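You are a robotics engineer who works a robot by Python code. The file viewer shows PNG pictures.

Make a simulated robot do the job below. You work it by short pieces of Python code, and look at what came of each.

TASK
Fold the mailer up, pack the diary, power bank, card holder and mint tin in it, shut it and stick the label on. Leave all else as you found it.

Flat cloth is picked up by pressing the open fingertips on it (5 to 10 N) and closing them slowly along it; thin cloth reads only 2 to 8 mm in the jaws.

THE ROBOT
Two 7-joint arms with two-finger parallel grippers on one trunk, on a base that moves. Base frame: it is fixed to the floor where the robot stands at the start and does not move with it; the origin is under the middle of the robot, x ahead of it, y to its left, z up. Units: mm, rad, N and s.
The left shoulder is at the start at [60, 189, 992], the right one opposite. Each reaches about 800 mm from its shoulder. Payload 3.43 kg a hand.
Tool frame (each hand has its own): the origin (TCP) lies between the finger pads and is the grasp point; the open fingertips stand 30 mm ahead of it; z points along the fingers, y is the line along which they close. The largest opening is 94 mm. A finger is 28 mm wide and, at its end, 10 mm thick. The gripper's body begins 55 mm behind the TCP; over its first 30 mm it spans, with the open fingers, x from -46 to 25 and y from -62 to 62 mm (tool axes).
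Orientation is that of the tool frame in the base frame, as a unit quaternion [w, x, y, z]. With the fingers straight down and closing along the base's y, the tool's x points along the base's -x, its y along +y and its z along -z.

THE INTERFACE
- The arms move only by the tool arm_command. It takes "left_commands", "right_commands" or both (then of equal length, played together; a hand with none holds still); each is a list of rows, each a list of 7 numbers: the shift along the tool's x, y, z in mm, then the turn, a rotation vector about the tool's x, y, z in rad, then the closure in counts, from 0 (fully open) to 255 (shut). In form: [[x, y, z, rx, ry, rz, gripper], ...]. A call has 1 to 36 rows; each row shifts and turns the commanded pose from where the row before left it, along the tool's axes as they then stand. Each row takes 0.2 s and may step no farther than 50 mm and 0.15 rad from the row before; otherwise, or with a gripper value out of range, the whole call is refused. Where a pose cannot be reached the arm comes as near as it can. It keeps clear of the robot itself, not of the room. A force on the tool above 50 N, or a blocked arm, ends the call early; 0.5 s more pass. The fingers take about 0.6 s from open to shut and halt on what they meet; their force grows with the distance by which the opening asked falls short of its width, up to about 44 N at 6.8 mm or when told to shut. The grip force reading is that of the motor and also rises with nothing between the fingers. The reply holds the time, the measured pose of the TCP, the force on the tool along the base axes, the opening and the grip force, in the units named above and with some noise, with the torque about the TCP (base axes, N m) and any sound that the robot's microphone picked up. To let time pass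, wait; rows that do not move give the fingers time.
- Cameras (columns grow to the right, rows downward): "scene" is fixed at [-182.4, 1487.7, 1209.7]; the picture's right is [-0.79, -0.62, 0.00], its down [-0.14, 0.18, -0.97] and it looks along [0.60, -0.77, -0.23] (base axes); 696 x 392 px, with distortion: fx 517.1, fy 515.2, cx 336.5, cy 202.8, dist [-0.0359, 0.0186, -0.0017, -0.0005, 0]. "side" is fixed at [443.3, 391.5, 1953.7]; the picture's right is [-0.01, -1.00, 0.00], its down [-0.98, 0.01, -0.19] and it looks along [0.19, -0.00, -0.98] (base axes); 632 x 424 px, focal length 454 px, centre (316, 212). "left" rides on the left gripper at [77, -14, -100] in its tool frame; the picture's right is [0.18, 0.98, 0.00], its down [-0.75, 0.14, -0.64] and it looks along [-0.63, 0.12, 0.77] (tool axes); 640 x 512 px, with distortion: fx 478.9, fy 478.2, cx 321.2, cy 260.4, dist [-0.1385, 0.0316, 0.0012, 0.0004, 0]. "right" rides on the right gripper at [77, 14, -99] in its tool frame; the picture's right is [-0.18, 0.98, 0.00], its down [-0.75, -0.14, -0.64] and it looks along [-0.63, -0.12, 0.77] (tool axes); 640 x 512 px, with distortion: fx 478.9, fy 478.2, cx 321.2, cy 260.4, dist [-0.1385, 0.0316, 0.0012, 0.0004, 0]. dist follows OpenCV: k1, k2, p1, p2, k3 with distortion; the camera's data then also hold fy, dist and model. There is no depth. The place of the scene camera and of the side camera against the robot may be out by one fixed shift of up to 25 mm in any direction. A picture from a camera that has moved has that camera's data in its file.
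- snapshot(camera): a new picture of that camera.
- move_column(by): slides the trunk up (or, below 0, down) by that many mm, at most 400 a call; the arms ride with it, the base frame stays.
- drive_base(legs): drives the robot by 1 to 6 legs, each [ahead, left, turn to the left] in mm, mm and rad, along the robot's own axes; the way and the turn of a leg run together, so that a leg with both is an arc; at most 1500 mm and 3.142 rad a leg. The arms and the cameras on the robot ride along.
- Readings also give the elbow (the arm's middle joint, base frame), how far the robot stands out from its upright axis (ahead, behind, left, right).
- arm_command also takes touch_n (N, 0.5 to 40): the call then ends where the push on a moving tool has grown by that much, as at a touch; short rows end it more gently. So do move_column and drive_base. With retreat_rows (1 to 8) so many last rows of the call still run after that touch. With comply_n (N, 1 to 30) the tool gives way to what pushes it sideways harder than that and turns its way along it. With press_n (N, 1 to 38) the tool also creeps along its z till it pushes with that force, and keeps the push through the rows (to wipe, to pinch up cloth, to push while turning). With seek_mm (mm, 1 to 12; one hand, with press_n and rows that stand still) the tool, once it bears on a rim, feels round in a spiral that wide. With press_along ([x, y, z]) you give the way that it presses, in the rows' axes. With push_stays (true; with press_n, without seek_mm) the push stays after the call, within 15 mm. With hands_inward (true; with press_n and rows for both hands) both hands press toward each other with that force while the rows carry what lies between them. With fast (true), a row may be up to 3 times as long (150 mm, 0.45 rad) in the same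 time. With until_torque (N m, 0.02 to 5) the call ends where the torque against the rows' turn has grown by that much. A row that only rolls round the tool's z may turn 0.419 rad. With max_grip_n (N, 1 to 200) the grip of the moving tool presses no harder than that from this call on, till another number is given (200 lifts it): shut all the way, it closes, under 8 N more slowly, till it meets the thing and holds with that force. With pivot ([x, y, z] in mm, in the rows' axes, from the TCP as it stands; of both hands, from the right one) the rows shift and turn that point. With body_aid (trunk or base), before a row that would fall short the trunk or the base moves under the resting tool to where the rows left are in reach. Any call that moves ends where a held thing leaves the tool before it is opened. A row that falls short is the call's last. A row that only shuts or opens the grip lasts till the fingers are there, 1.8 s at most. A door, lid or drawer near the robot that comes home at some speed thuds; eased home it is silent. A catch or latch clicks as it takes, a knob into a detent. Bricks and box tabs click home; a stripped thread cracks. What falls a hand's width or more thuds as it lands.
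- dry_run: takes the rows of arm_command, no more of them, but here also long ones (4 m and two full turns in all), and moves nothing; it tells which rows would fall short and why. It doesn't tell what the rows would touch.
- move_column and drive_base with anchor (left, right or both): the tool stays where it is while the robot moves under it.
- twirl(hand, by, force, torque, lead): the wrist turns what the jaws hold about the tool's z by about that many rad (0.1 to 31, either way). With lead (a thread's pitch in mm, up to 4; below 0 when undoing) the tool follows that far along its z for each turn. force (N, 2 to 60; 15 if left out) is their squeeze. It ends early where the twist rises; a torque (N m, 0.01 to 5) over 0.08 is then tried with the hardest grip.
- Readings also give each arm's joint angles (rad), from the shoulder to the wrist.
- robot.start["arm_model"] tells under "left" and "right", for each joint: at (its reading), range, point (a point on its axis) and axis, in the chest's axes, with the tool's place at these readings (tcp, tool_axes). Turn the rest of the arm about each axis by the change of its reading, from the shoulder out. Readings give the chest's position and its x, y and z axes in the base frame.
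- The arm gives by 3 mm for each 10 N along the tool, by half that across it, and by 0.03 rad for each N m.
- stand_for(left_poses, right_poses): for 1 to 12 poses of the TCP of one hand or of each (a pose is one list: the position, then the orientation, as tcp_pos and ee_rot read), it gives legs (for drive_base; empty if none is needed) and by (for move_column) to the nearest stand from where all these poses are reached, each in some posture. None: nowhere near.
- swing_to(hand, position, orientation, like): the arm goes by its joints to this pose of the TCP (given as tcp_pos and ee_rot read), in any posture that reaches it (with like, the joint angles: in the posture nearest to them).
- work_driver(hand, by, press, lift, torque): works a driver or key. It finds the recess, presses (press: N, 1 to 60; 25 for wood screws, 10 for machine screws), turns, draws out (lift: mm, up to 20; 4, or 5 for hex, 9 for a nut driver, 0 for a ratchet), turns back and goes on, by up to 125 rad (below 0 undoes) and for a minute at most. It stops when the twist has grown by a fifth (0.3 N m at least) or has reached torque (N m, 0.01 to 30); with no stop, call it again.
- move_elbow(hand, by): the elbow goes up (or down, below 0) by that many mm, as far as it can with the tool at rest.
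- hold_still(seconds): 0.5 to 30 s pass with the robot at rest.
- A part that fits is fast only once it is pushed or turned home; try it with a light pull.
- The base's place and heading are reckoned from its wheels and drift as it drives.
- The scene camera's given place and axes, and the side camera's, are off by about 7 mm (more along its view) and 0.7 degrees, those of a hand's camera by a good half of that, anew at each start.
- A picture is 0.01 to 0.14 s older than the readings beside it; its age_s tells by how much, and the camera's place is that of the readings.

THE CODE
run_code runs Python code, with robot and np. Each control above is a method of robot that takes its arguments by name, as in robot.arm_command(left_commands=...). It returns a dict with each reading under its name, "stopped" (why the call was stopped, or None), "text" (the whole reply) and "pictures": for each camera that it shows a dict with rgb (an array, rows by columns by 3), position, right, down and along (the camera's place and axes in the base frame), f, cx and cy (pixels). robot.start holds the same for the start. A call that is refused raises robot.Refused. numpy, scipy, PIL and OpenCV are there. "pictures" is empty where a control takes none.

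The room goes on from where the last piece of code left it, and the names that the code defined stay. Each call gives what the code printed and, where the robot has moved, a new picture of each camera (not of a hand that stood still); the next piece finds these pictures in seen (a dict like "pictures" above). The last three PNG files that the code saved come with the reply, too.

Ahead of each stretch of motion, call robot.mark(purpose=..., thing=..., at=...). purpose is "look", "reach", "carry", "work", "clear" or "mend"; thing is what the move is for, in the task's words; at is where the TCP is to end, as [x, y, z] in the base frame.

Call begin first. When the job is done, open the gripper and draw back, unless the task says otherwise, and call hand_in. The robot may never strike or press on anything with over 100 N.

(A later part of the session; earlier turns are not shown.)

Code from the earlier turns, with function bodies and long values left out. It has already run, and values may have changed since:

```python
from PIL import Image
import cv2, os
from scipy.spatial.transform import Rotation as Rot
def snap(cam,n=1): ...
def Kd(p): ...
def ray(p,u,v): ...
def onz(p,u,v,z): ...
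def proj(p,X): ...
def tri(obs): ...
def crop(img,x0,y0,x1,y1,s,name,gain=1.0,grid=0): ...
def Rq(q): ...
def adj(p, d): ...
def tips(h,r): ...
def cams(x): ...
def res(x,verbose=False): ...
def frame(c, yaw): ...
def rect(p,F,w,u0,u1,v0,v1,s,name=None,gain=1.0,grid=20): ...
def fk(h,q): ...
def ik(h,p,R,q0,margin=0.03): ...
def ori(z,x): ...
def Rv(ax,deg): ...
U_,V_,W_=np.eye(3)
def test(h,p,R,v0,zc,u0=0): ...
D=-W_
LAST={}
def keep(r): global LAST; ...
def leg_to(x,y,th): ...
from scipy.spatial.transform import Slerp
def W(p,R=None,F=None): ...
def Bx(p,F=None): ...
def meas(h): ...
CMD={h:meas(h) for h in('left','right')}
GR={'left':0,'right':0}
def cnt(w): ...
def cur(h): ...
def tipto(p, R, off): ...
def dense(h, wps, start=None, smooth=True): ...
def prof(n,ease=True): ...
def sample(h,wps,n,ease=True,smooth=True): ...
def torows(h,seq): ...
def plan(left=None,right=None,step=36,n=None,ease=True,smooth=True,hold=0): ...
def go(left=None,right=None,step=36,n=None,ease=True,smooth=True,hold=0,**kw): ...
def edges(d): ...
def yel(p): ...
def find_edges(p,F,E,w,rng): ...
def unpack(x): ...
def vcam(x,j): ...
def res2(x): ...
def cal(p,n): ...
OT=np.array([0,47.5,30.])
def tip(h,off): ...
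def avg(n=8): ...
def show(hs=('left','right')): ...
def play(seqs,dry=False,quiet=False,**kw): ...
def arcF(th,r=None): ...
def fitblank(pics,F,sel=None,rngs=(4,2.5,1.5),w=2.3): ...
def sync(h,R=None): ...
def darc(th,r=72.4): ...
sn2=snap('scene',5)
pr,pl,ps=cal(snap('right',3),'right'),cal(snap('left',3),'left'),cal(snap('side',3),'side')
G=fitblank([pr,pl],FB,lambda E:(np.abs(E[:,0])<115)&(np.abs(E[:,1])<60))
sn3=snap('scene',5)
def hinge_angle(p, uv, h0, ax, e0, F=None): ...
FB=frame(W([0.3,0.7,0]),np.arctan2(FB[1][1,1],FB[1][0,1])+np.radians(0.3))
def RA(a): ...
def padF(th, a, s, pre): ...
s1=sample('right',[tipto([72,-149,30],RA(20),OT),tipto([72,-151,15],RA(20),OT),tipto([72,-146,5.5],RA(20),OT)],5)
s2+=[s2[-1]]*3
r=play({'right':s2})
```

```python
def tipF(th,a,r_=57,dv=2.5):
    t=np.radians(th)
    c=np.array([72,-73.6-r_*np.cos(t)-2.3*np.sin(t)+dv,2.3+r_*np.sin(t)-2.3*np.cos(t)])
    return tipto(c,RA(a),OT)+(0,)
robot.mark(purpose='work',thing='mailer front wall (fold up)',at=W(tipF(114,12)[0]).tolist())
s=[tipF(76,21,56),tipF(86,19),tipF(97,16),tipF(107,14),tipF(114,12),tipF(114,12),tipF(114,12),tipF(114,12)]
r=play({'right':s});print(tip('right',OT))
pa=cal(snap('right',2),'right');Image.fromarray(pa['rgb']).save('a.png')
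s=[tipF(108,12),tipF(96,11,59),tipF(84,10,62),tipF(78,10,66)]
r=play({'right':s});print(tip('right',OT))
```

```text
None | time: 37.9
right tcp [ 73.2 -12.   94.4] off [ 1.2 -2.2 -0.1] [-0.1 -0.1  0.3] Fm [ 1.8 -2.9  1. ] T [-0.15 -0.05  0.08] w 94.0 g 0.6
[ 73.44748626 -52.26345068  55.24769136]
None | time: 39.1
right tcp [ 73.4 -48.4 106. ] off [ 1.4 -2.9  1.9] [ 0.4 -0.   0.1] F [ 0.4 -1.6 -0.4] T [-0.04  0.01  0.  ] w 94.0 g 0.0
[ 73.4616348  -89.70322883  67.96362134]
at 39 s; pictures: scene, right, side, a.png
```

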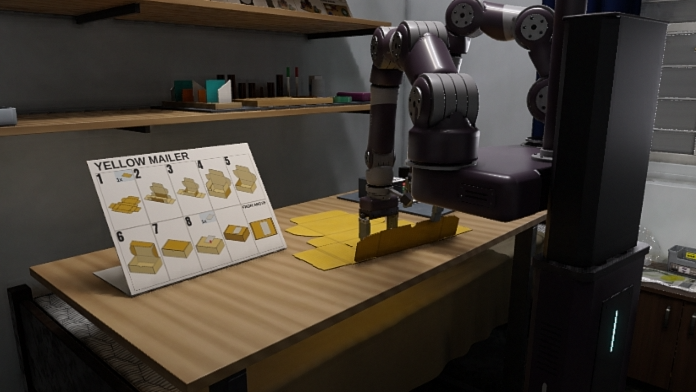

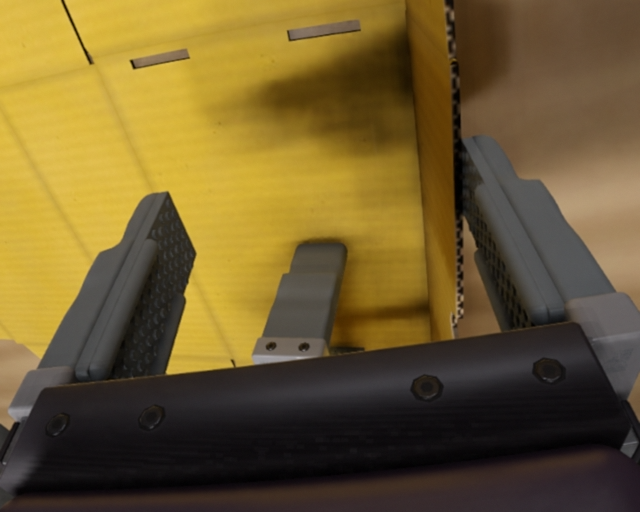

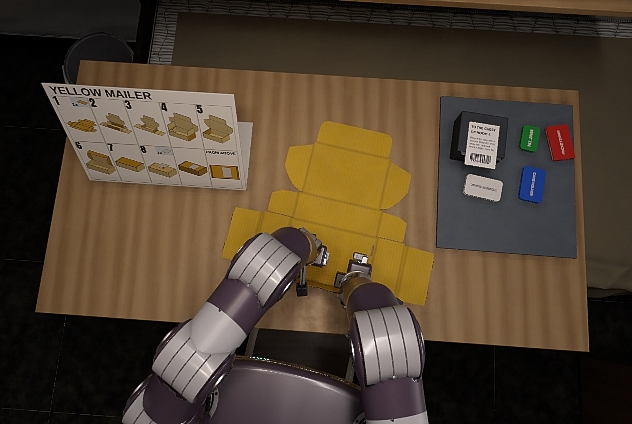

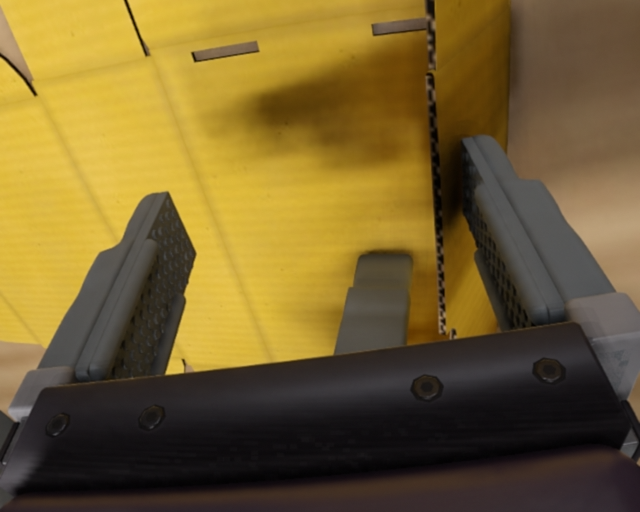

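```python
print(hinge_angle(pa,(428,73),[113.6,-73.6,2.3],-U_,[0,-72.4,0]))
r=keep(robot.hold_still(seconds=1.0));show()
pr=cal(snap('right',2),'right')
print(hinge_angle(pr,(451,60),[113.6,-73.6,2.3],-U_,[0,-72.4,0]))
crop(pr['rgb'],380,0,540,340,3,'a.png',1.5,20)
```

```text
(np.float64(114.75), np.float64(7.3))
left tcp [-53.7 -14.1  31.6] off [ 0.2  1.1 -0.9] [ 0.2 -0.1  0.5] Fm [-1.9  0.9 33.4] T [-0.15  0.13  0.39] w 80.0 g 0.4
right tcp [ 73.4 -48.4 106. ] off [ 1.4 -2.9  1.9] [ 0.2 -0.   0.1] Fm [ 0.3 -0.8 -0.2] T [-0.03 -0.04  0.  ] w 94.0 g 0.0
(np.float64(80.5), np.float64(5.0))
at 40 s; pictures: scene, side, a.png
```

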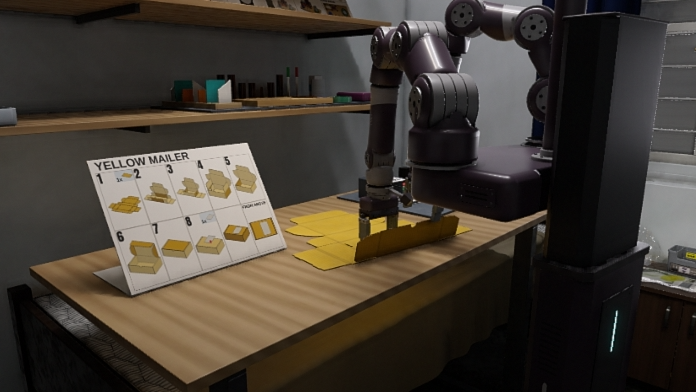

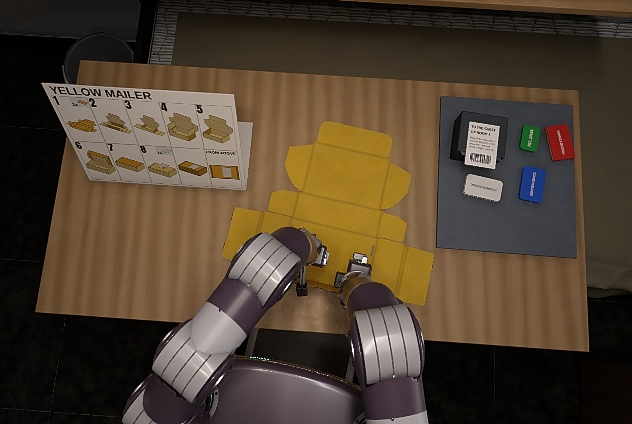

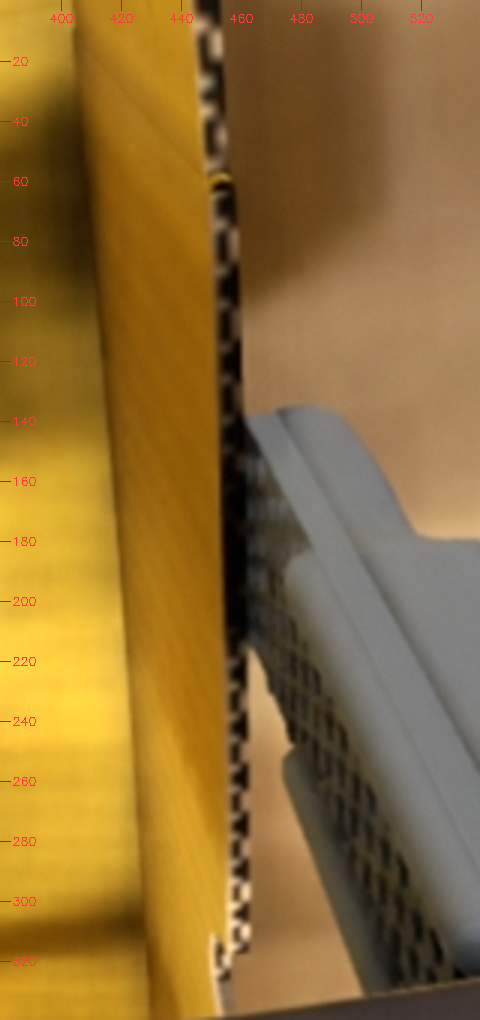

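```python
robot.mark(purpose='work',thing='mailer base (hold down)',at=W([-55,18,32]).tolist())
sync('left');pl0,Rl0=cur('left')
sl=[(pl0+d,Rl0,GR['left']) for d in np.array([[0,0,2],[0,0,8],[0,2,17],[0,16,20],[0,30,18],[0,32,15]],float)]
sr=[tipF(68,12,63),tipF(58,14,60)]+[tipF(56,14,59)]*4
r=play({'left':sl,'right':sr})
pr=cal(snap('right',2),'right');Image.fromarray(pr['rgb']).save('a.png')
r=go([cur('left')],n=4,press_n=30,push_stays=True)
```

```text
None | time: 42.2
left tcp [-54.2  16.7  35.7] off [ -0.5  -1.3 -10.9] [-0.5  0.1 -0.9] F [-0.2  0.7 -0.5] T [ 0.01 -0.01  0.02] w 80.0 g 0.0
right tcp [ 73.4 -68.1  90.4] off [ 1.4 -1.  -0.1] [ 0.2 -0.1  0.3] F [ 1.  -0.1 -0.3] T [-0.02 -0.04 -0.01] w 94.0 g 0.0
None | time: 43.2
left tcp [-54.6  15.8  32.8] off [0. 0. 0.] [0. 0. 0.] Fm [-3.2 -1.7 17.5] T [-0.18  0.1  -0.06] w 80.0 g 0.1
at 43 s; pictures: scene, right, left, side, a.png
```

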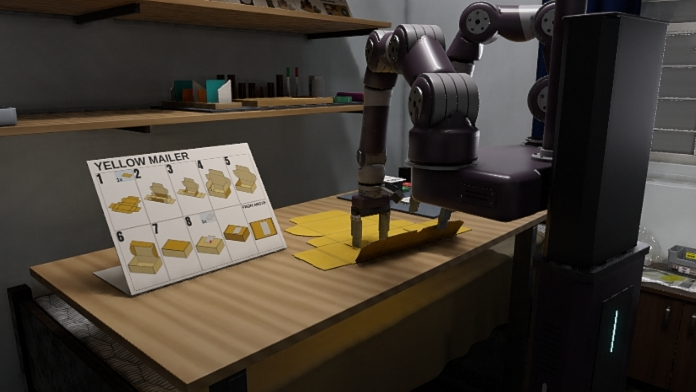

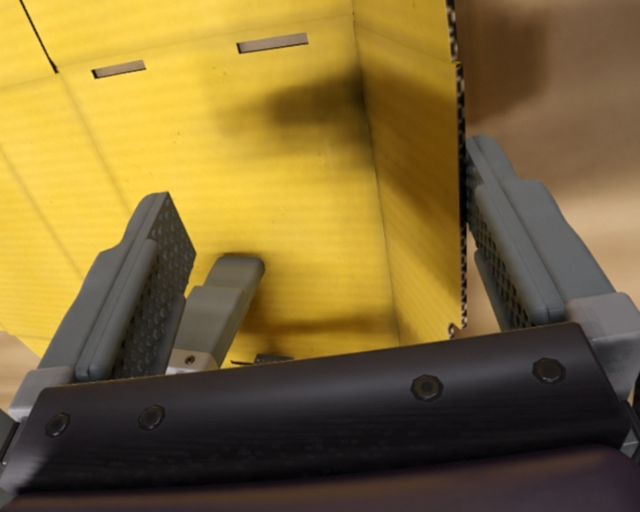

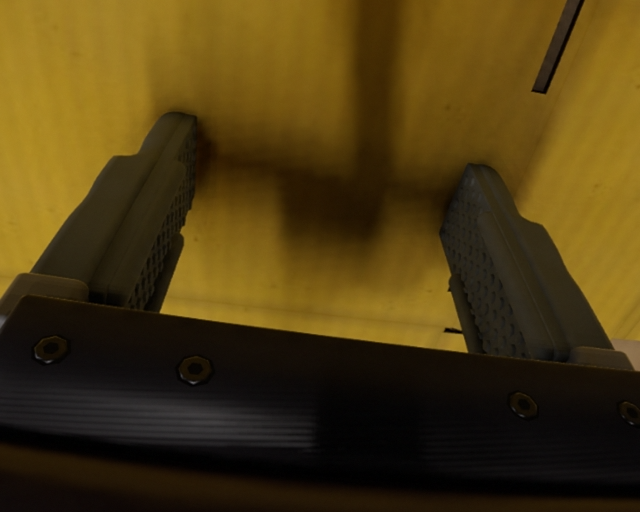

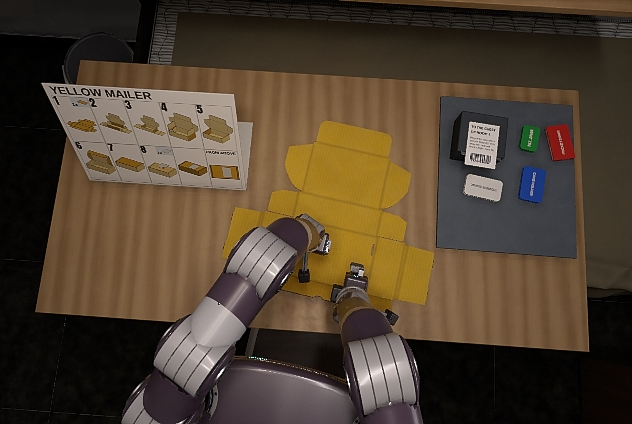

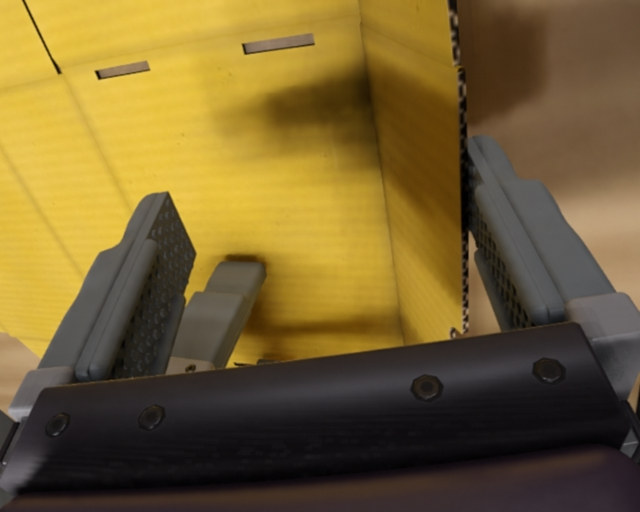

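```python
robot.mark(purpose='work',thing='mailer front wall (crease)',at=W(tipF(160,10)[0]).tolist())
s=[tipF(t,a,r_,1.8) for t,a,r_ in[(64,14,58),(82,14,57),(104,13,57),(126,12,57),(144,11,57),(155,10,57),(160,10,57),(160,10,57),(160,10,57),(160,10,57)]]
r=play({'right':s});print(tip('right',OT))
pa=cal(snap('right',2),'right');Image.fromarray(pa['rgb']).save('a.png')
robot.mark(purpose='clear',thing='mailer front wall',at=W(tipF(85,6,84)[0]).tolist())
s=[tipF(t,a,r_,1.8) for t,a,r_ in[(153,10,57),(136,10,58),(114,9,61),(94,8,66),(80,7,72),(76,6,82),(78,6,90)]]
r=play({'right':s});print(tip('right',OT))
pr=cal(snap('right',2),'right')
```

```text
None | time: 45.5
right tcp [73.2 15.5 66.3] off [ 1.2 -7.1  4.6] [-0.9 -0.   0.2] Fm [-1.1 -1.  23. ] T [-0.84  0.04 -0.03] w 93.7 g 0.1
[ 73.41187133 -26.6985851   29.21663381]
None | time: 49.1
right tcp [ 71.3 -49.7 126.8] off [-0.7 -1.   2.2] [ 0.2 -0.2  0.2] F [-0.5 -0.1 -0.1] T [-0.01  0.01  0.01] w 94.1 g 0.1
[ 71.64573992 -93.66030793  91.84585164]
at 49 s; pictures: scene, right, side, a.png
```

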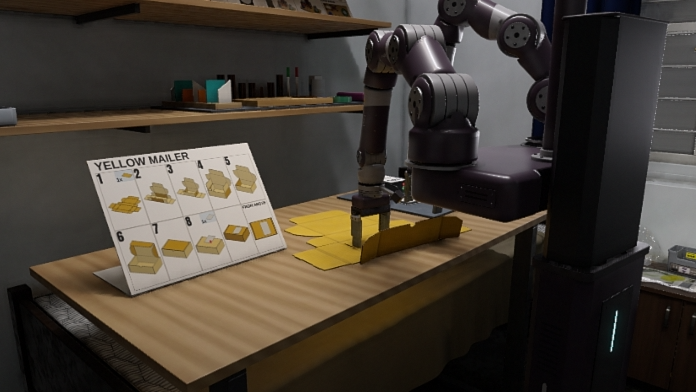

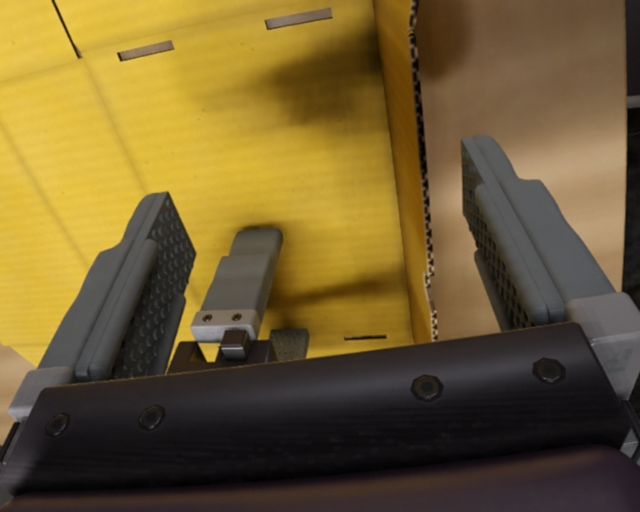

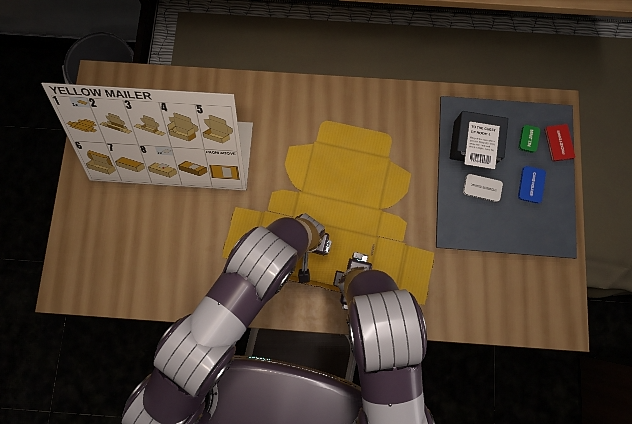

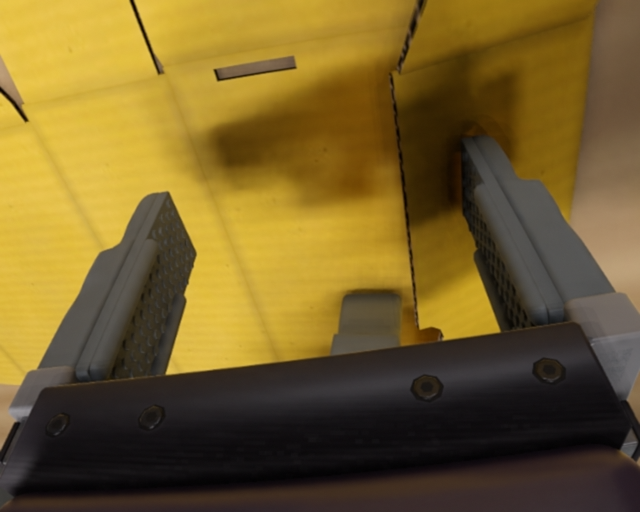

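```python
pl,ps=cal(snap('left',3),'left'),cal(snap('side',3),'side')
G=fitblank([pr,pl],FB,lambda E:(np.abs(E[:,0])<115)&(np.abs(E[:,1])<60))
G2=fitblank([ps],FB,lambda E:E[:,1]>-72)
print(hinge_angle(pa,(389,73),[113.6,-73.6,2.3],-U_,[0,-72.4,0],G2))
print(hinge_angle(pr,(409,31),[113.6,-73.6,2.3],-U_,[0,-72.4,0],G2))
# panel model for overlays
def panels(a):
    g=lambda k:a.get(k,0.);out={}
    def T(M,h,ax,t):
        R=Rv(ax,t);h=np.array(h,float);return (M[0]@R,M[0]@(h-R@h)+M[1])
    def put(n,M,poly): out[n]=np.array([[u,v,2.3] for u,v in poly],float)@M[0].T+M[1]
    I=(np.eye(3),np.zeros(3));put('base',I,[(-116,-73.6),(116,-73.6),(116,73.6),(-116,73.6)])
    Fw=T(I,[0,-73.6,2.3],-U_,g('f'));put('f',Fw,[(-113.6,-73.6),(113.6,-73.6),(113.6,-146),(-113.6,-146)])
    Bw=T(I,[0,73.6,2.3],U_,g('b'));put('b',Bw,[(-113.6,73.6),(113.6,73.6),(113.6,146.3),(-113.6,146.3)])
    Ld=T(Bw,[0,146.3,2.3],U_,g('lid'));put('lid',Ld,[(-105,146.3),(105,146.3),(105,290.5),(-105,290.5)])
    put('tuck',T(Ld,[0,290.5,2.3],U_,g('tuck')),[(-100,290.5),(100,290.5),(100,338),(94,351.5),(80,357.5),(-80,357.5),(-94,351.5),(-100,338)])
    for s,n in((1,'R'),(-1,'L')):
        for M,q,m in((Fw,-1,'ef'),(Bw,1,'eb')):
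            put(m+n,T(M,[s*113,0,2.3],-s*V_,g(m+n)),[(s*u,q*v) for u,v in[(113,76.6),(178,77),(182,81),(182,128),(158,141.5),(113,144.3)]])
        put('fl'+n,T(Ld,[s*105,0,2.3],-s*V_,g('fl'+n)),[(s*u,v) for u,v in[(105,148.5),(118,151),(135,163),(152,184),(168,211),(168,262),(105,284)]])
        O=T(I,[s*116,0,2.3],-s*V_,g('o'+n));put('o'+n,O,[(s*116,-75),(s*189,-75),(s*189,75),(s*116,75)])
        St=T(O,[s*189,0,2.3],-s*V_,g('s'+n));put('s'+n,St,[(s*189,-71),(s*196,-71),(s*196,71),(s*189,71)])
        put('i'+n,T(St,[s*196,0,2.3],-s*V_,g('i'+n)),[(s*196,-71),(s*266,-68.3),(s*266,68.3),(s*196,71)])
    return out
def overlay(p,a,name,F=None,box=None,s=2,gain=1.3,only=None):
    x0,y0,x1,y1=box or (0,0,p['rgb'].shape[1],p['rgb'].shape[0])
    im=np.clip(p['rgb'][y0:y1,x0:x1].astype(float)*gain,0,255).astype(np.uint8)
    im=np.array(Image.fromarray(im).resize(((x1-x0)*s,(y1-y0)*s),Image.BICUBIC))
    for n,P_ in panels(a).items():
        if only and n not in only: continue
        for i in range(len(P_)):
            A,B=P_[i],P_[(i+1)%len(P_)];X=np.array([W(A+(B-A)*t,F=F) for t in np.linspace(0,1,max(2,int(np.linalg.norm(B-A)/4)))])
            c=X-p['position'];z=c@p['along'];ok=(z>15)&(np.hypot(c@p['right'],c@p['down'])<1.1*z)
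            if ok.any():
                for u,v in (proj(p,X[ok])-[x0,y0]+.5)*s: cv2.circle(im,(int(u),int(v)),1,(0,60,255),-1)
    if name: Image.fromarray(im).save(name)
    return im
overlay(pr,dict(f=86),'a.png',G2)
overlay(pa,dict(f=150),'b.png',G2)
overlay(cal(snap('scene',3),'scene'),dict(f=86),'c.png',G2,(280,170,490,280),6)
```

```text
edges [29, 8] shift [0.3 4.7 0. ] turn 1.25 res 0.4
edges [85] shift [-0.1  2.1  0. ] turn 0.81 res 0.21
(np.float64(150.25), np.float64(0.5))
(np.float64(80.75), np.float64(0.5))
at 49 s; pictures: a.png, b.png, c.png
```

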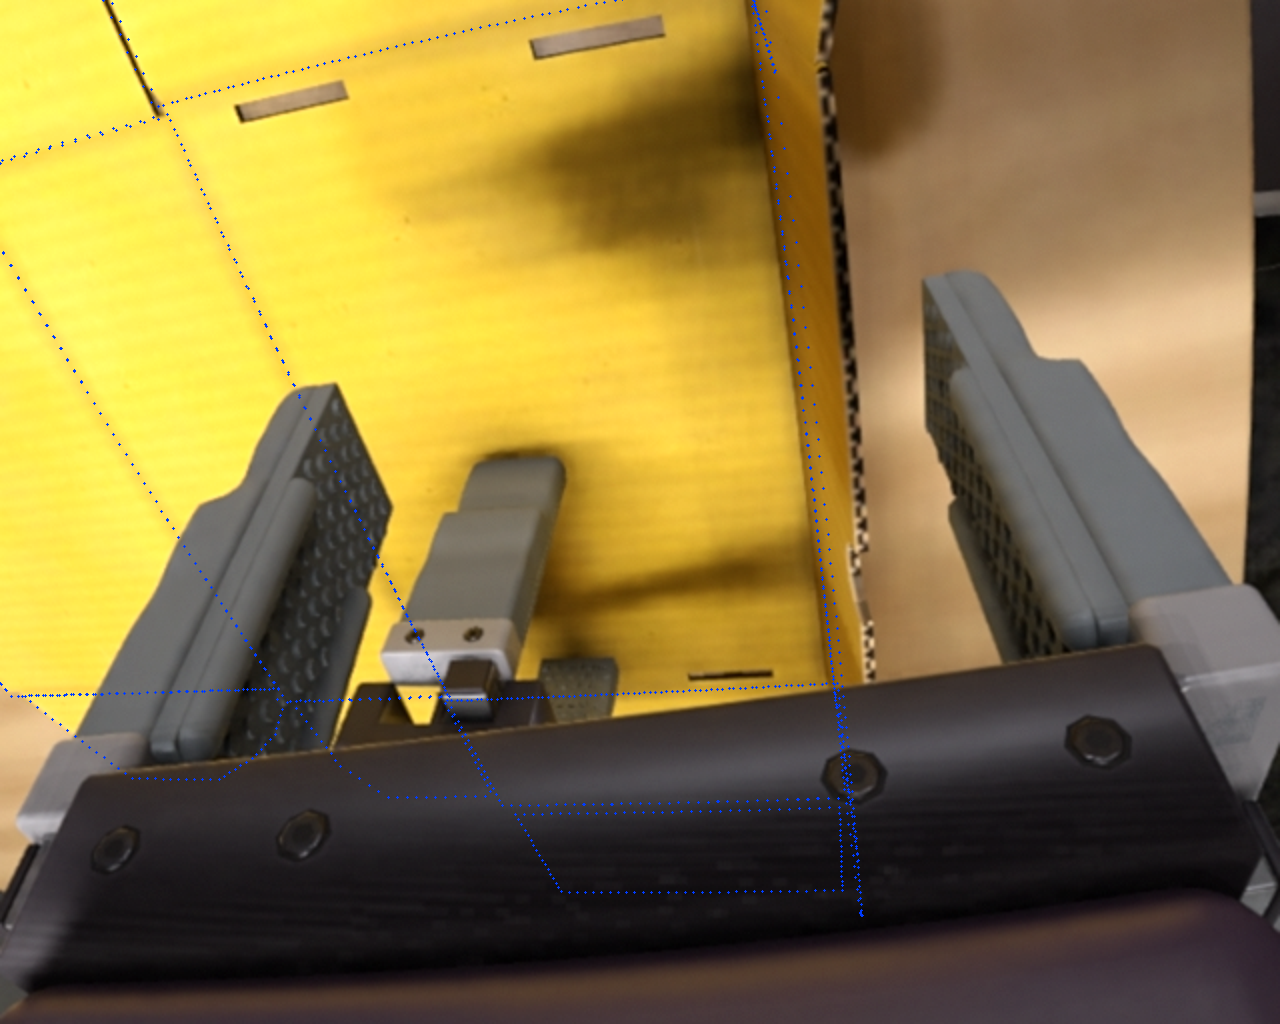

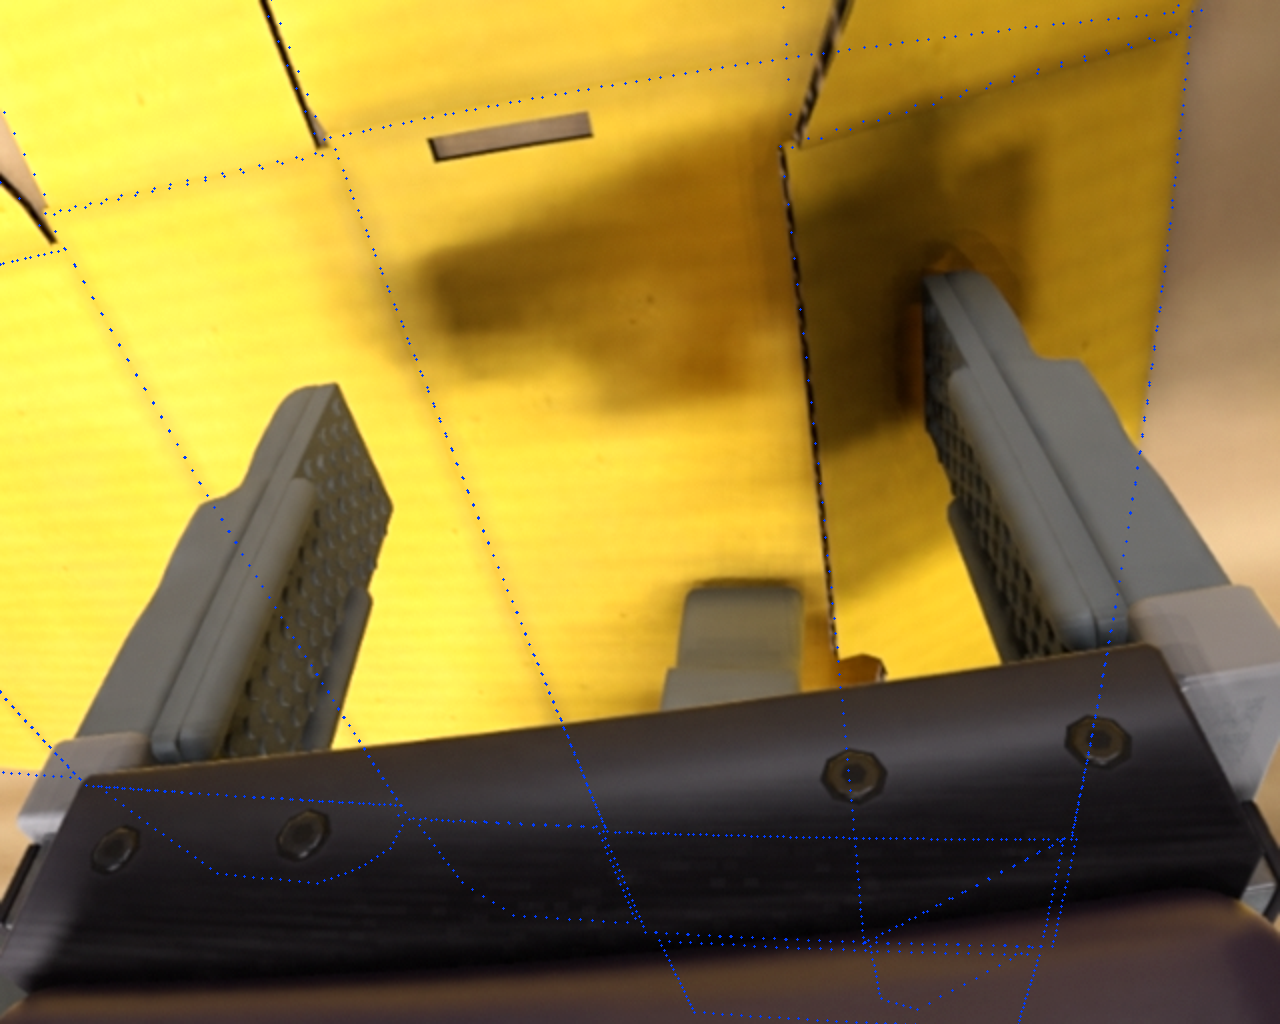

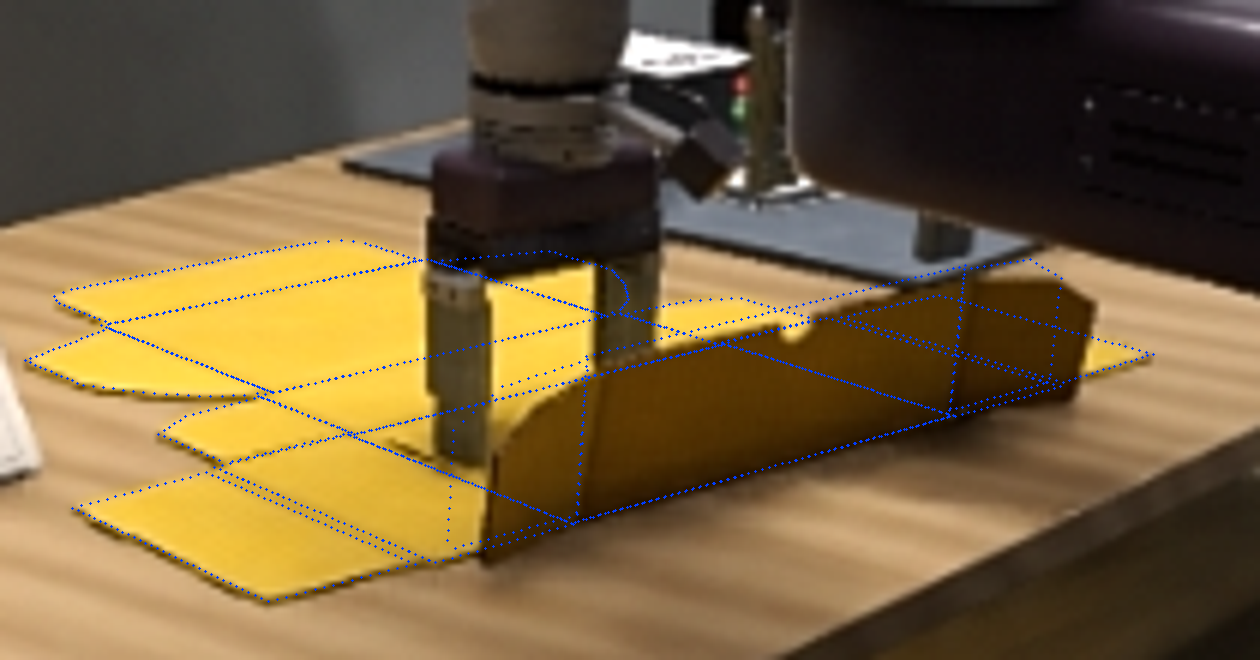

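```python
FB=frame(W([0,2.4,0]),np.arctan2(FB[1][1,1],FB[1][0,1])+np.radians(0.85))
print('robot in box',Bx(LAST['chest position']),np.degrees(np.arctan2(FB[1][1,1],FB[1][0,1])),LAST['right_joint angles'],LAST['left_joint angles'])
def tochest(p,R,dxyz=(0,0,0)):
    Cx=np.array(LAST['chest axes']).T;c=np.array(LAST['chest position'])+FB[1]@np.array(dxyz,float);P_,R_=W(p,R)
    return Cx.T@(P_-c),Cx.T@R_
def track(h,poses,q0=None,d=(0,0,0),pr_=True):
    q=np.array(LAST[h+'_joint angles'] if q0 is None else q0,float);out=[]
    for p in poses:
        q,e=ik(h,*tochest(p[0],p[1],d),q);out.append((q,e))
        if pr_: print(q.round(2),round(e,1))
    return out
def lidM(th,lam):
    R1=Rv(U_,th);h=np.array([0,73.6,1.15]);hl=h+R1@np.array([0,72.7,0]);return hl,Rv(U_,lam)
def flapgrip(th,lam,phi,psi=0,ug=150,vg=232,s=1):
    hl,RL=lidM(th,lam);Rf=Rv(-s*V_,phi)
    p=hl+RL@(np.array([s*105,vg-146.3,0])+Rf@np.array([s*(ug-105),0,0]))
    ps=np.radians(psi)
    return p,RL@Rf@ori([-s*np.cos(ps),np.sin(ps),0],V_)
for dv,dz in((0,0),(40,0),(40,-80),(70,0),(70,-80),(0,-80)):
  for psi in(0,10):
    seq=[flapgrip(*a,psi) for a in[(3,3,45),(25,20,40),(50,40,30),(80,60,20),(110,75,15),(130,80,10),(150,85,10),(110,95,5),(80,110,5),(78,70,10)]]
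    for q0 in([0,1,.2,1.,1.5,-1.2,0],[0,1,.2,1.,-1.5,-1.2,0]):
        o=track('right',seq,q0,(0,dv,dz),False)
        print(dv,dz,psi,q0[4],[round(e) for q,e in o],o[0][0].round(1),o[6][0].round(1))
```

```text
robot in box [ -19.29192081 -402.99450991  386.62688666] -12.747398624106513 [-0.363, 0.546, 0.34, 2.173, -1.974, 0.047, 0.775] [-0.405, 0.899, 0.429, 1.56, -0.005, 0.251, 0.365]
0 0 0 1.5 [37, 20, 50, 95, 118, 127, 127, 138, 144, 125] [ 0.2  1.6 -0.2  1.   0.9  0.9  2.4] [ 0.4  1.2 -0.2  2.2  1.4  0.9  0.1]
0 0 0 -1.5 [13, 20, 52, 73, 94, 97, 104, 93, 78, 52] [ 0.2  1.9 -0.2  0.3 -2.3 -1.3 -0.5] [ 0.4  2.5 -0.4  0.1 -1.7 -2.  -2.1]
0 0 10 1.5 [12, 10, 58, 113, 148, 160, 161, 173, 178, 153] [ 0.2  1.7 -0.2  1.   1.1  0.9  2.3] [ 0.4  1.2 -0.2  2.2  1.4  0.9  0. ]
0 0 10 -1.5 [0, 0, 0, 0, 0, 0, 0, 0, 0, 0] [ 0.2  1.6  0.1  0.6 -2.2 -1.1 -0.7] [ 0.5  1.1  0.9  0.8 -1.9 -1.8 -2.8]
40 0 0 1.5 [24, 13, 50, 96, 117, 123, 120, 133, 140, 124] [ 0.2  1.6 -0.2  1.2  1.   0.9  2.2] [ 0.5  1.2 -0.2  2.3  1.3  0.9 -0.1]
40 0 0 -1.5 [0, 0, 0, 0, 0, 0, 0, 0, 0, 0] [ 0.2  1.6  0.1  0.6 -2.3 -1.2 -0.7] [ 0.6  1.   1.   1.1 -2.  -1.6 -2.9]
40 0 10 1.5 [1, 9, 61, 118, 152, 156, 154, 168, 174, 153] [ 0.2  1.6 -0.2  1.2  1.1  0.9  2.1] [ 0.5  1.2 -0.2  2.3  1.3  0.9 -0.1]
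40 0 10 -1.5 [0, 0, 0, 0, 0, 0, 0, 0, 0, 0] [ 0.2  1.3  0.3  0.8 -2.1 -1.  -1. ] [ 0.6  1.1  1.   0.9 -1.9 -1.8 -2.9]
40 -80 0 1.5 [27, 18, 51, 97, 121, 129, 128, 142, 147, 128] [ 0.2  1.3 -0.2  1.4  1.   0.9  2.3] [ 0.5  0.9 -0.2  2.4  1.4  0.9  0. ]
40 -80 0 -1.5 [0, 0, 0, 0, 0, 0, 0, 0, 0, 0] [ 0.2  1.3  0.2  0.8 -2.3 -1.2 -0.7] [ 0.6  0.7  1.   1.3 -2.  -1.6 -2.9]
40 -80 10 1.5 [3, 10, 61, 116, 151, 162, 162, 176, 181, 154] [ 0.2  1.3 -0.2  1.4  1.1  0.9  2.1] [ 0.5  0.9 -0.2  2.5  1.4  0.9  0. ]
40 -80 10 -1.5 [0, 0, 0, 0, 0, 0, 0, 0, 0, 0] [ 0.2  1.1  0.4  1.  -2.1 -1.  -0.9] [ 0.6  0.7  1.1  1.2 -1.9 -1.8 -2.9]
70 0 0 1.5 [15, 9, 50, 96, 115, 118, 113, 128, 135, 122] [ 0.2  1.5 -0.2  1.3  1.   0.9  2.2] [ 0.6  1.2 -0.2  2.4  1.3  0.9 -0.2]
70 0 0 -1.5 [0, 0, 0, 0, 0, 0, 0, 0, 2, 0] [ 0.2  1.4  0.3  0.8 -2.2 -1.1 -0.9] [ 0.6  0.9  1.2  1.  -2.  -1.6 -3. ]
70 0 10 1.5 [0, 10, 63, 121, 148, 151, 145, 162, 168, 153] [0.2 1.4 0.1 1.2 1.2 0.9 2. ] [ 0.7  1.3 -0.2  2.4  1.3  0.9 -0.3]
70 0 10 -1.5 [0, 0, 0, 0, 0, 0, 0, 0, 2, 0] [ 0.2  1.2  0.5  0.9 -2.  -0.9 -1.1] [ 0.6  1.   1.2  0.9 -2.  -1.8 -3. ]
70 -80 0 1.5 [19, 14, 51, 98, 120, 126, 122, 139, 145, 127] [ 0.2  1.3 -0.2  1.5  1.   0.9  2.2] [ 0.6  1.  -0.2  2.5  1.3  0.9 -0.1]
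70 -80 0 -1.5 [0, 0, 0, 0, 0, 0, 0, 0, 0, 0] [ 0.2  1.1  0.3  1.  -2.2 -1.1 -0.8] [ 0.6  0.6  1.   1.4 -2.  -1.6 -3. ]
70 -80 10 1.5 [0, 10, 63, 119, 154, 159, 155, 172, 178, 155] [0.2 1.1 0.1 1.4 1.2 0.9 2. ] [ 0.6  1.  -0.2  2.5  1.3  0.9 -0.2]
70 -80 10 -1.5 [0, 0, 0, 0, 0, 0, 0, 0, 2, 0] [ 0.2  1.   0.5  1.1 -2.  -0.9 -1. ] [ 0.6  0.7  1.1  1.2 -2.  -1.8 -3. ]
0 -80 0 1.5 [39, 24, 51, 96, 120, 131, 132, 144, 149, 128] [ 0.2  1.4 -0.2  1.2  0.9  0.9  2.4] [ 0.4  0.9 -0.2  2.3  1.4  0.9  0.2]
0 -80 0 -1.5 [0, 0, 0, 0, 0, 0, 0, 0, 0, 0] [ 0.2  1.6 -0.1  0.5 -2.3 -1.4 -0.5] [ 0.5  0.8  0.8  1.3 -1.9 -1.6 -2.8]
0 -80 10 1.5 [13, 12, 61, 118, 150, 163, 165, 178, 184, 153] [ 0.2  1.4 -0.2  1.2  1.1  0.9  2.3] [ 0.4  0.9 -0.2  2.3  1.4  0.9  0.2]
0 -80 10 -1.5 [0, 0, 0, 0, 0, 0, 0, 0, 0, 0] [ 0.2  1.3  0.2  0.8 -2.2 -1.1 -0.7] [ 0.5  0.8  1.   1.1 -1.8 -1.8 -2.8]
at 49 s; pictures: none, as the robot has not moved
```

```python
RS1=Rv(U_,32)@ori(D,V_)@Rv([1,0,0],2.5);OC=np.array([-14,47.5,30.])
hov=tipto([173,230,9],RS1,OC)
mid=([115,60,135],Slerp([0,1],Rot.from_matrix([cur('right')[1],RS1]))(0.55).as_matrix())
pre=tipto([173,222,40],RS1,OC)
go(right=[mid,pre,hov],dry=True)
robot.mark(purpose='reach',thing='mailer lid flap',at=W(hov[0]).tolist())
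r=go([cur('left')],n=2,press_n=37,push_stays=True,quiet=True)
r=go(right=[mid,pre,hov]);print(tip('right',OC),LAST['right_joint angles']);show(['left'])
pr=cal(snap('right',3),'right')
rect(pr,FB,2.3,40,240,120,320,4.5,'a.png',1.2,10)
```

```text
dry 17 every row is in reach
None | time: 53.8
right tcp [129.  224.7  44. ] off [ 2.1 -0.2  0.4] [ 0.1 -0.2 -0.1] F [ 0.7 -0.2  0.8] T [ 0.   -0.02 -0.02] w 94.1 g 0.1
[175.25164854 229.79113731   9.62526981] [-0.073, 0.949, 0.742, 0.874, -2.873, -0.016, -0.211]
left tcp [-54.2  14.4  32.7] off [0.1 0.1 0. ] [-0.1 -0.   0. ] F [-7.9 -4.2 35.8] T [-0.21  0.12  0.  ] w 80.0 g 0.0
at 54 s; pictures: scene, right, side, a.png
```

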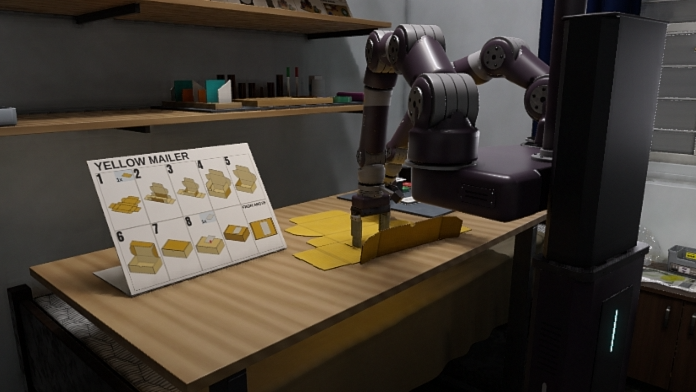

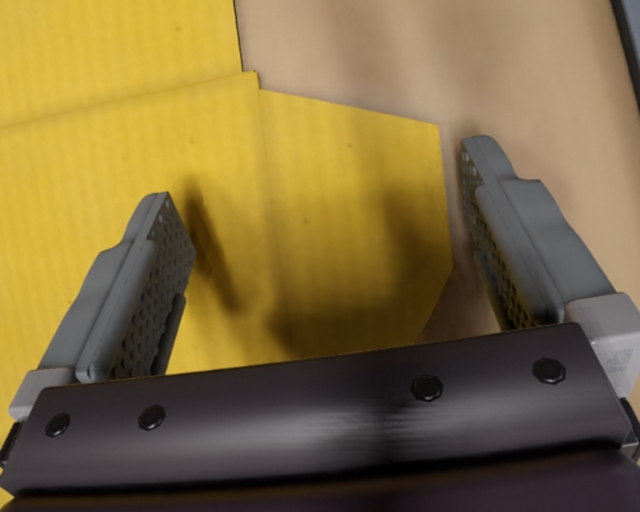

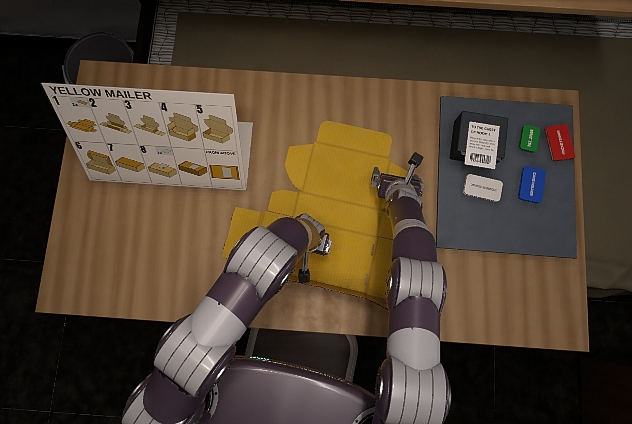

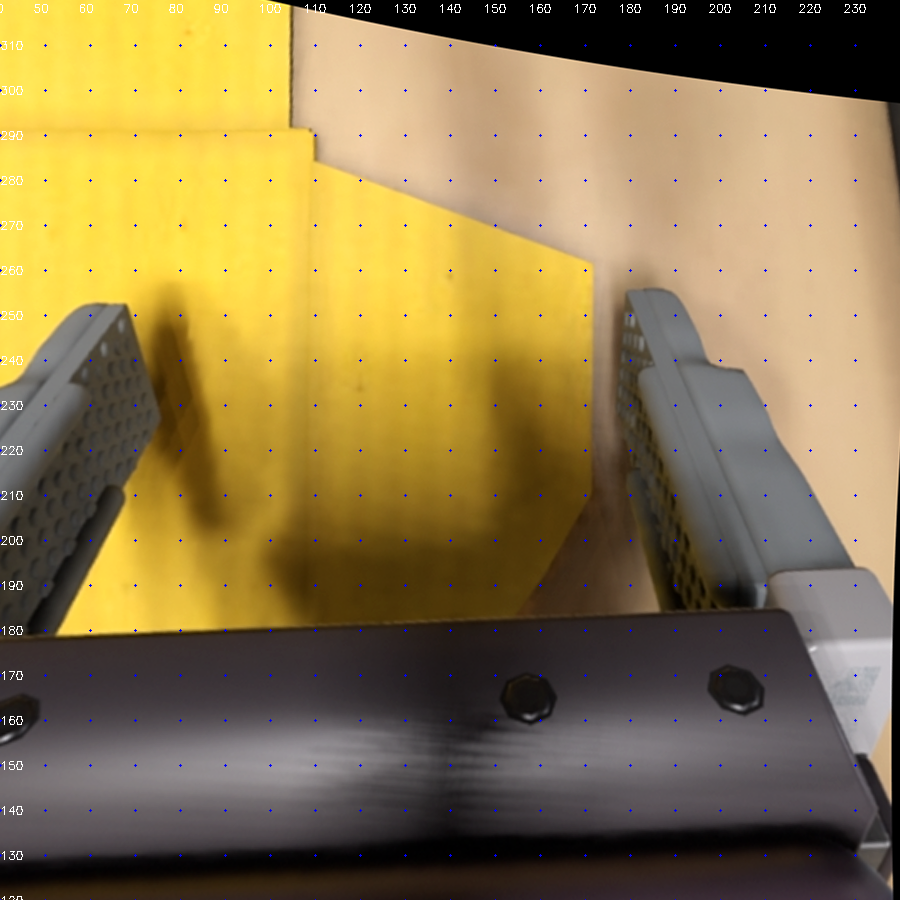

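```python
ps=cal(snap('side',3),'side')
G2=fitblank([ps],FB,lambda E:E[:,1]>-72,rngs=(6,3,1.5))
G=fitblank([pr],FB,lambda E:E[:,1]>150,rngs=(6,3,1.5))
p0,R0=cur('right')
r=go(right=[(p0+[0,0,-14],R0)],n=7,ease=False,touch_n=1.6);print(tip('right',OC))
```

```text
edges [70] shift [-0.1 -0.4  0. ] turn -0.08 res 0.26
edges [15] shift [0.3 2.  0. ] turn -0.79 res 0.03
stopped in row 7 (right hand): the force on the tool changed by as much as was asked; the commanded pose now lies on the row's line, as far along as the tool got | time: 55.8
right tcp [128.7 223.4  34.8] off [0. 0. 0.] [0. 0. 0.] F [-0.5  0.4  0.7] T [ 0.01 -0.02 -0.01] w 94.1 g 0.1
[174.96985807 228.77880236   0.38694535]
at 56 s; pictures: scene, right, side
```

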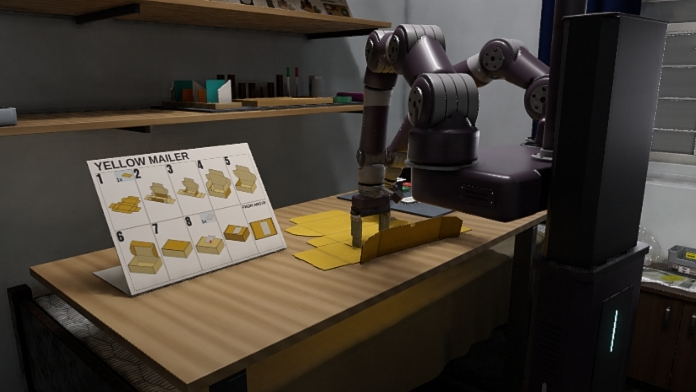

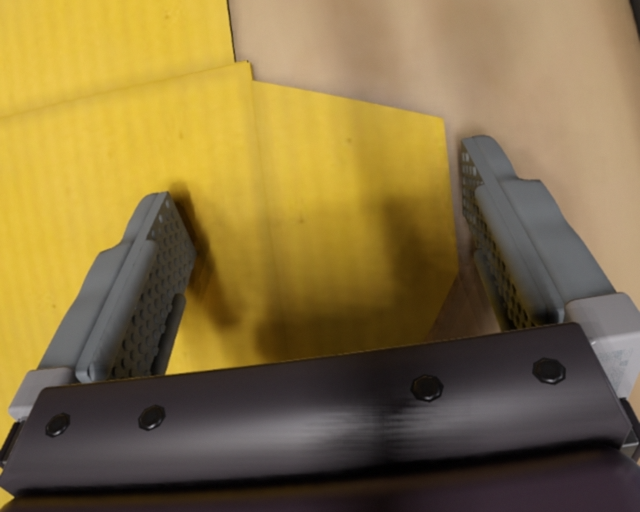

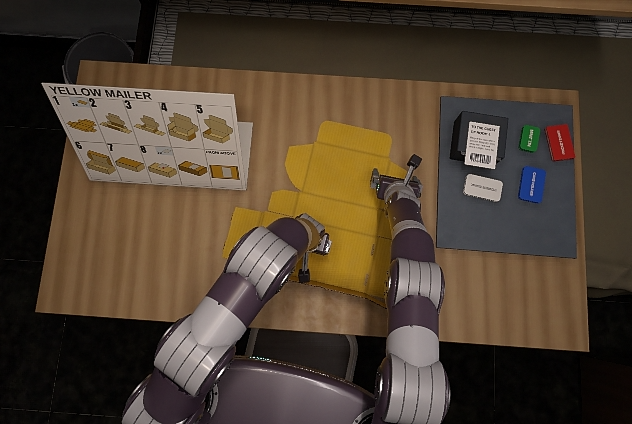

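```python
robot.mark(purpose='work',thing='mailer lid flap (lift edge)',at=W([108,223,78]).tolist())
CMD['right']=(meas('right')[0],FB[1]@RS1)
p0,R0=cur('right')
seq=[(p0+[-1.5,0,0.35],R0,0),(p0+[-4.5,0,0.35],R0,0),(p0+[-7,0,0.35],R0,0)]+[(p0+[-8,0,0.35],R0,0)]*3
r=play({'right':seq});print(tip('right',OC));show(['left'])
```

```text
None | time: 57.1
right tcp [124.6 224.1  35.2] off [3.8 0.7 0.1] [ 0.4 -0.6  0. ] Fm [ 9.   2.3 -0. ] T [ 0.09 -0.37  0.04] w 94.1 g 0.2
[171.07834278 229.47333646   1.14524585]
left tcp [-54.2  14.5  32.7] off [0.2 0.2 0. ] [-0.1 -0.   0.1] Fm [-10.3  -4.6  37.2] T [-0.21  0.11  0.04] w 80.0 g 0.0
at 57 s; pictures: scene, right, side
```

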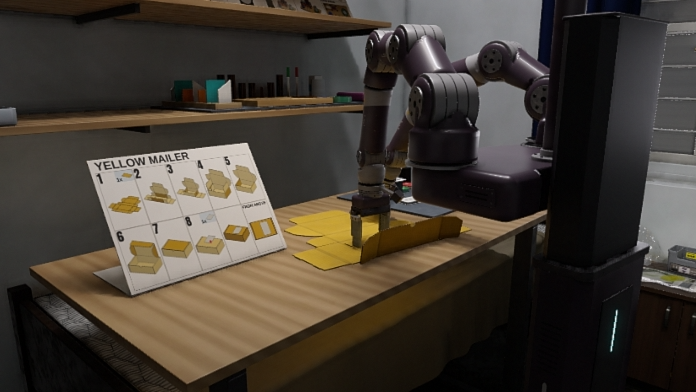

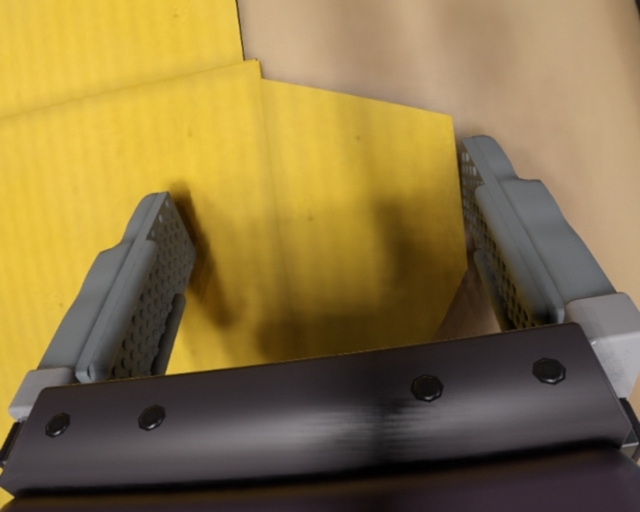

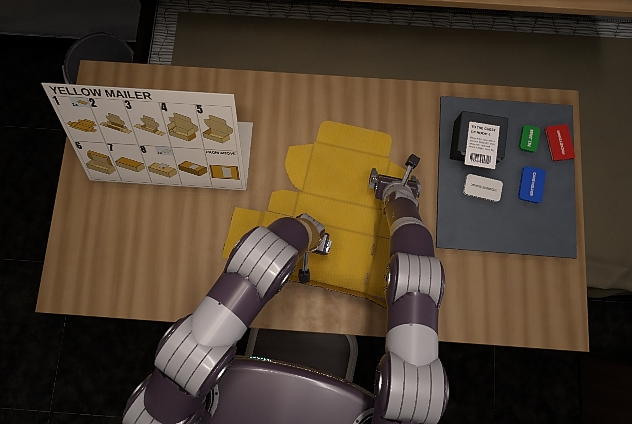

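```python
p0,R0=cur('right')
def dfl(t,r_=63): 
    t=np.radians(t);return np.array([-r_*(1-np.cos(t)),0,r_*np.sin(t)])
seq=[(p0+dfl(t),R0,0) for t in(12,31,50)]
r=play({'right':seq});print(tip('right',OC));show(['left'])
pr=cal(snap('right',3),'right')
```

```text
None | time: 58.1
right tcp [ 96.5 221.7  83.9] off [-1.7 -1.7  0.5] [ 0.1 -0.3  0.1] F [-0.7 -0.5  0.6] T [-0.04  0.02 -0.02] w 94.1 g 0.1
[142.84106689 226.93480251  49.57857413]
left tcp [-54.   14.6  32.7] off [0.3 0.4 0. ] [-0.2  0.1  0.2] F [-3.6 -4.7 36.3] T [-0.21  0.07  0.08] w 80.0 g 0.0
at 58 s; pictures: scene, right, side
```

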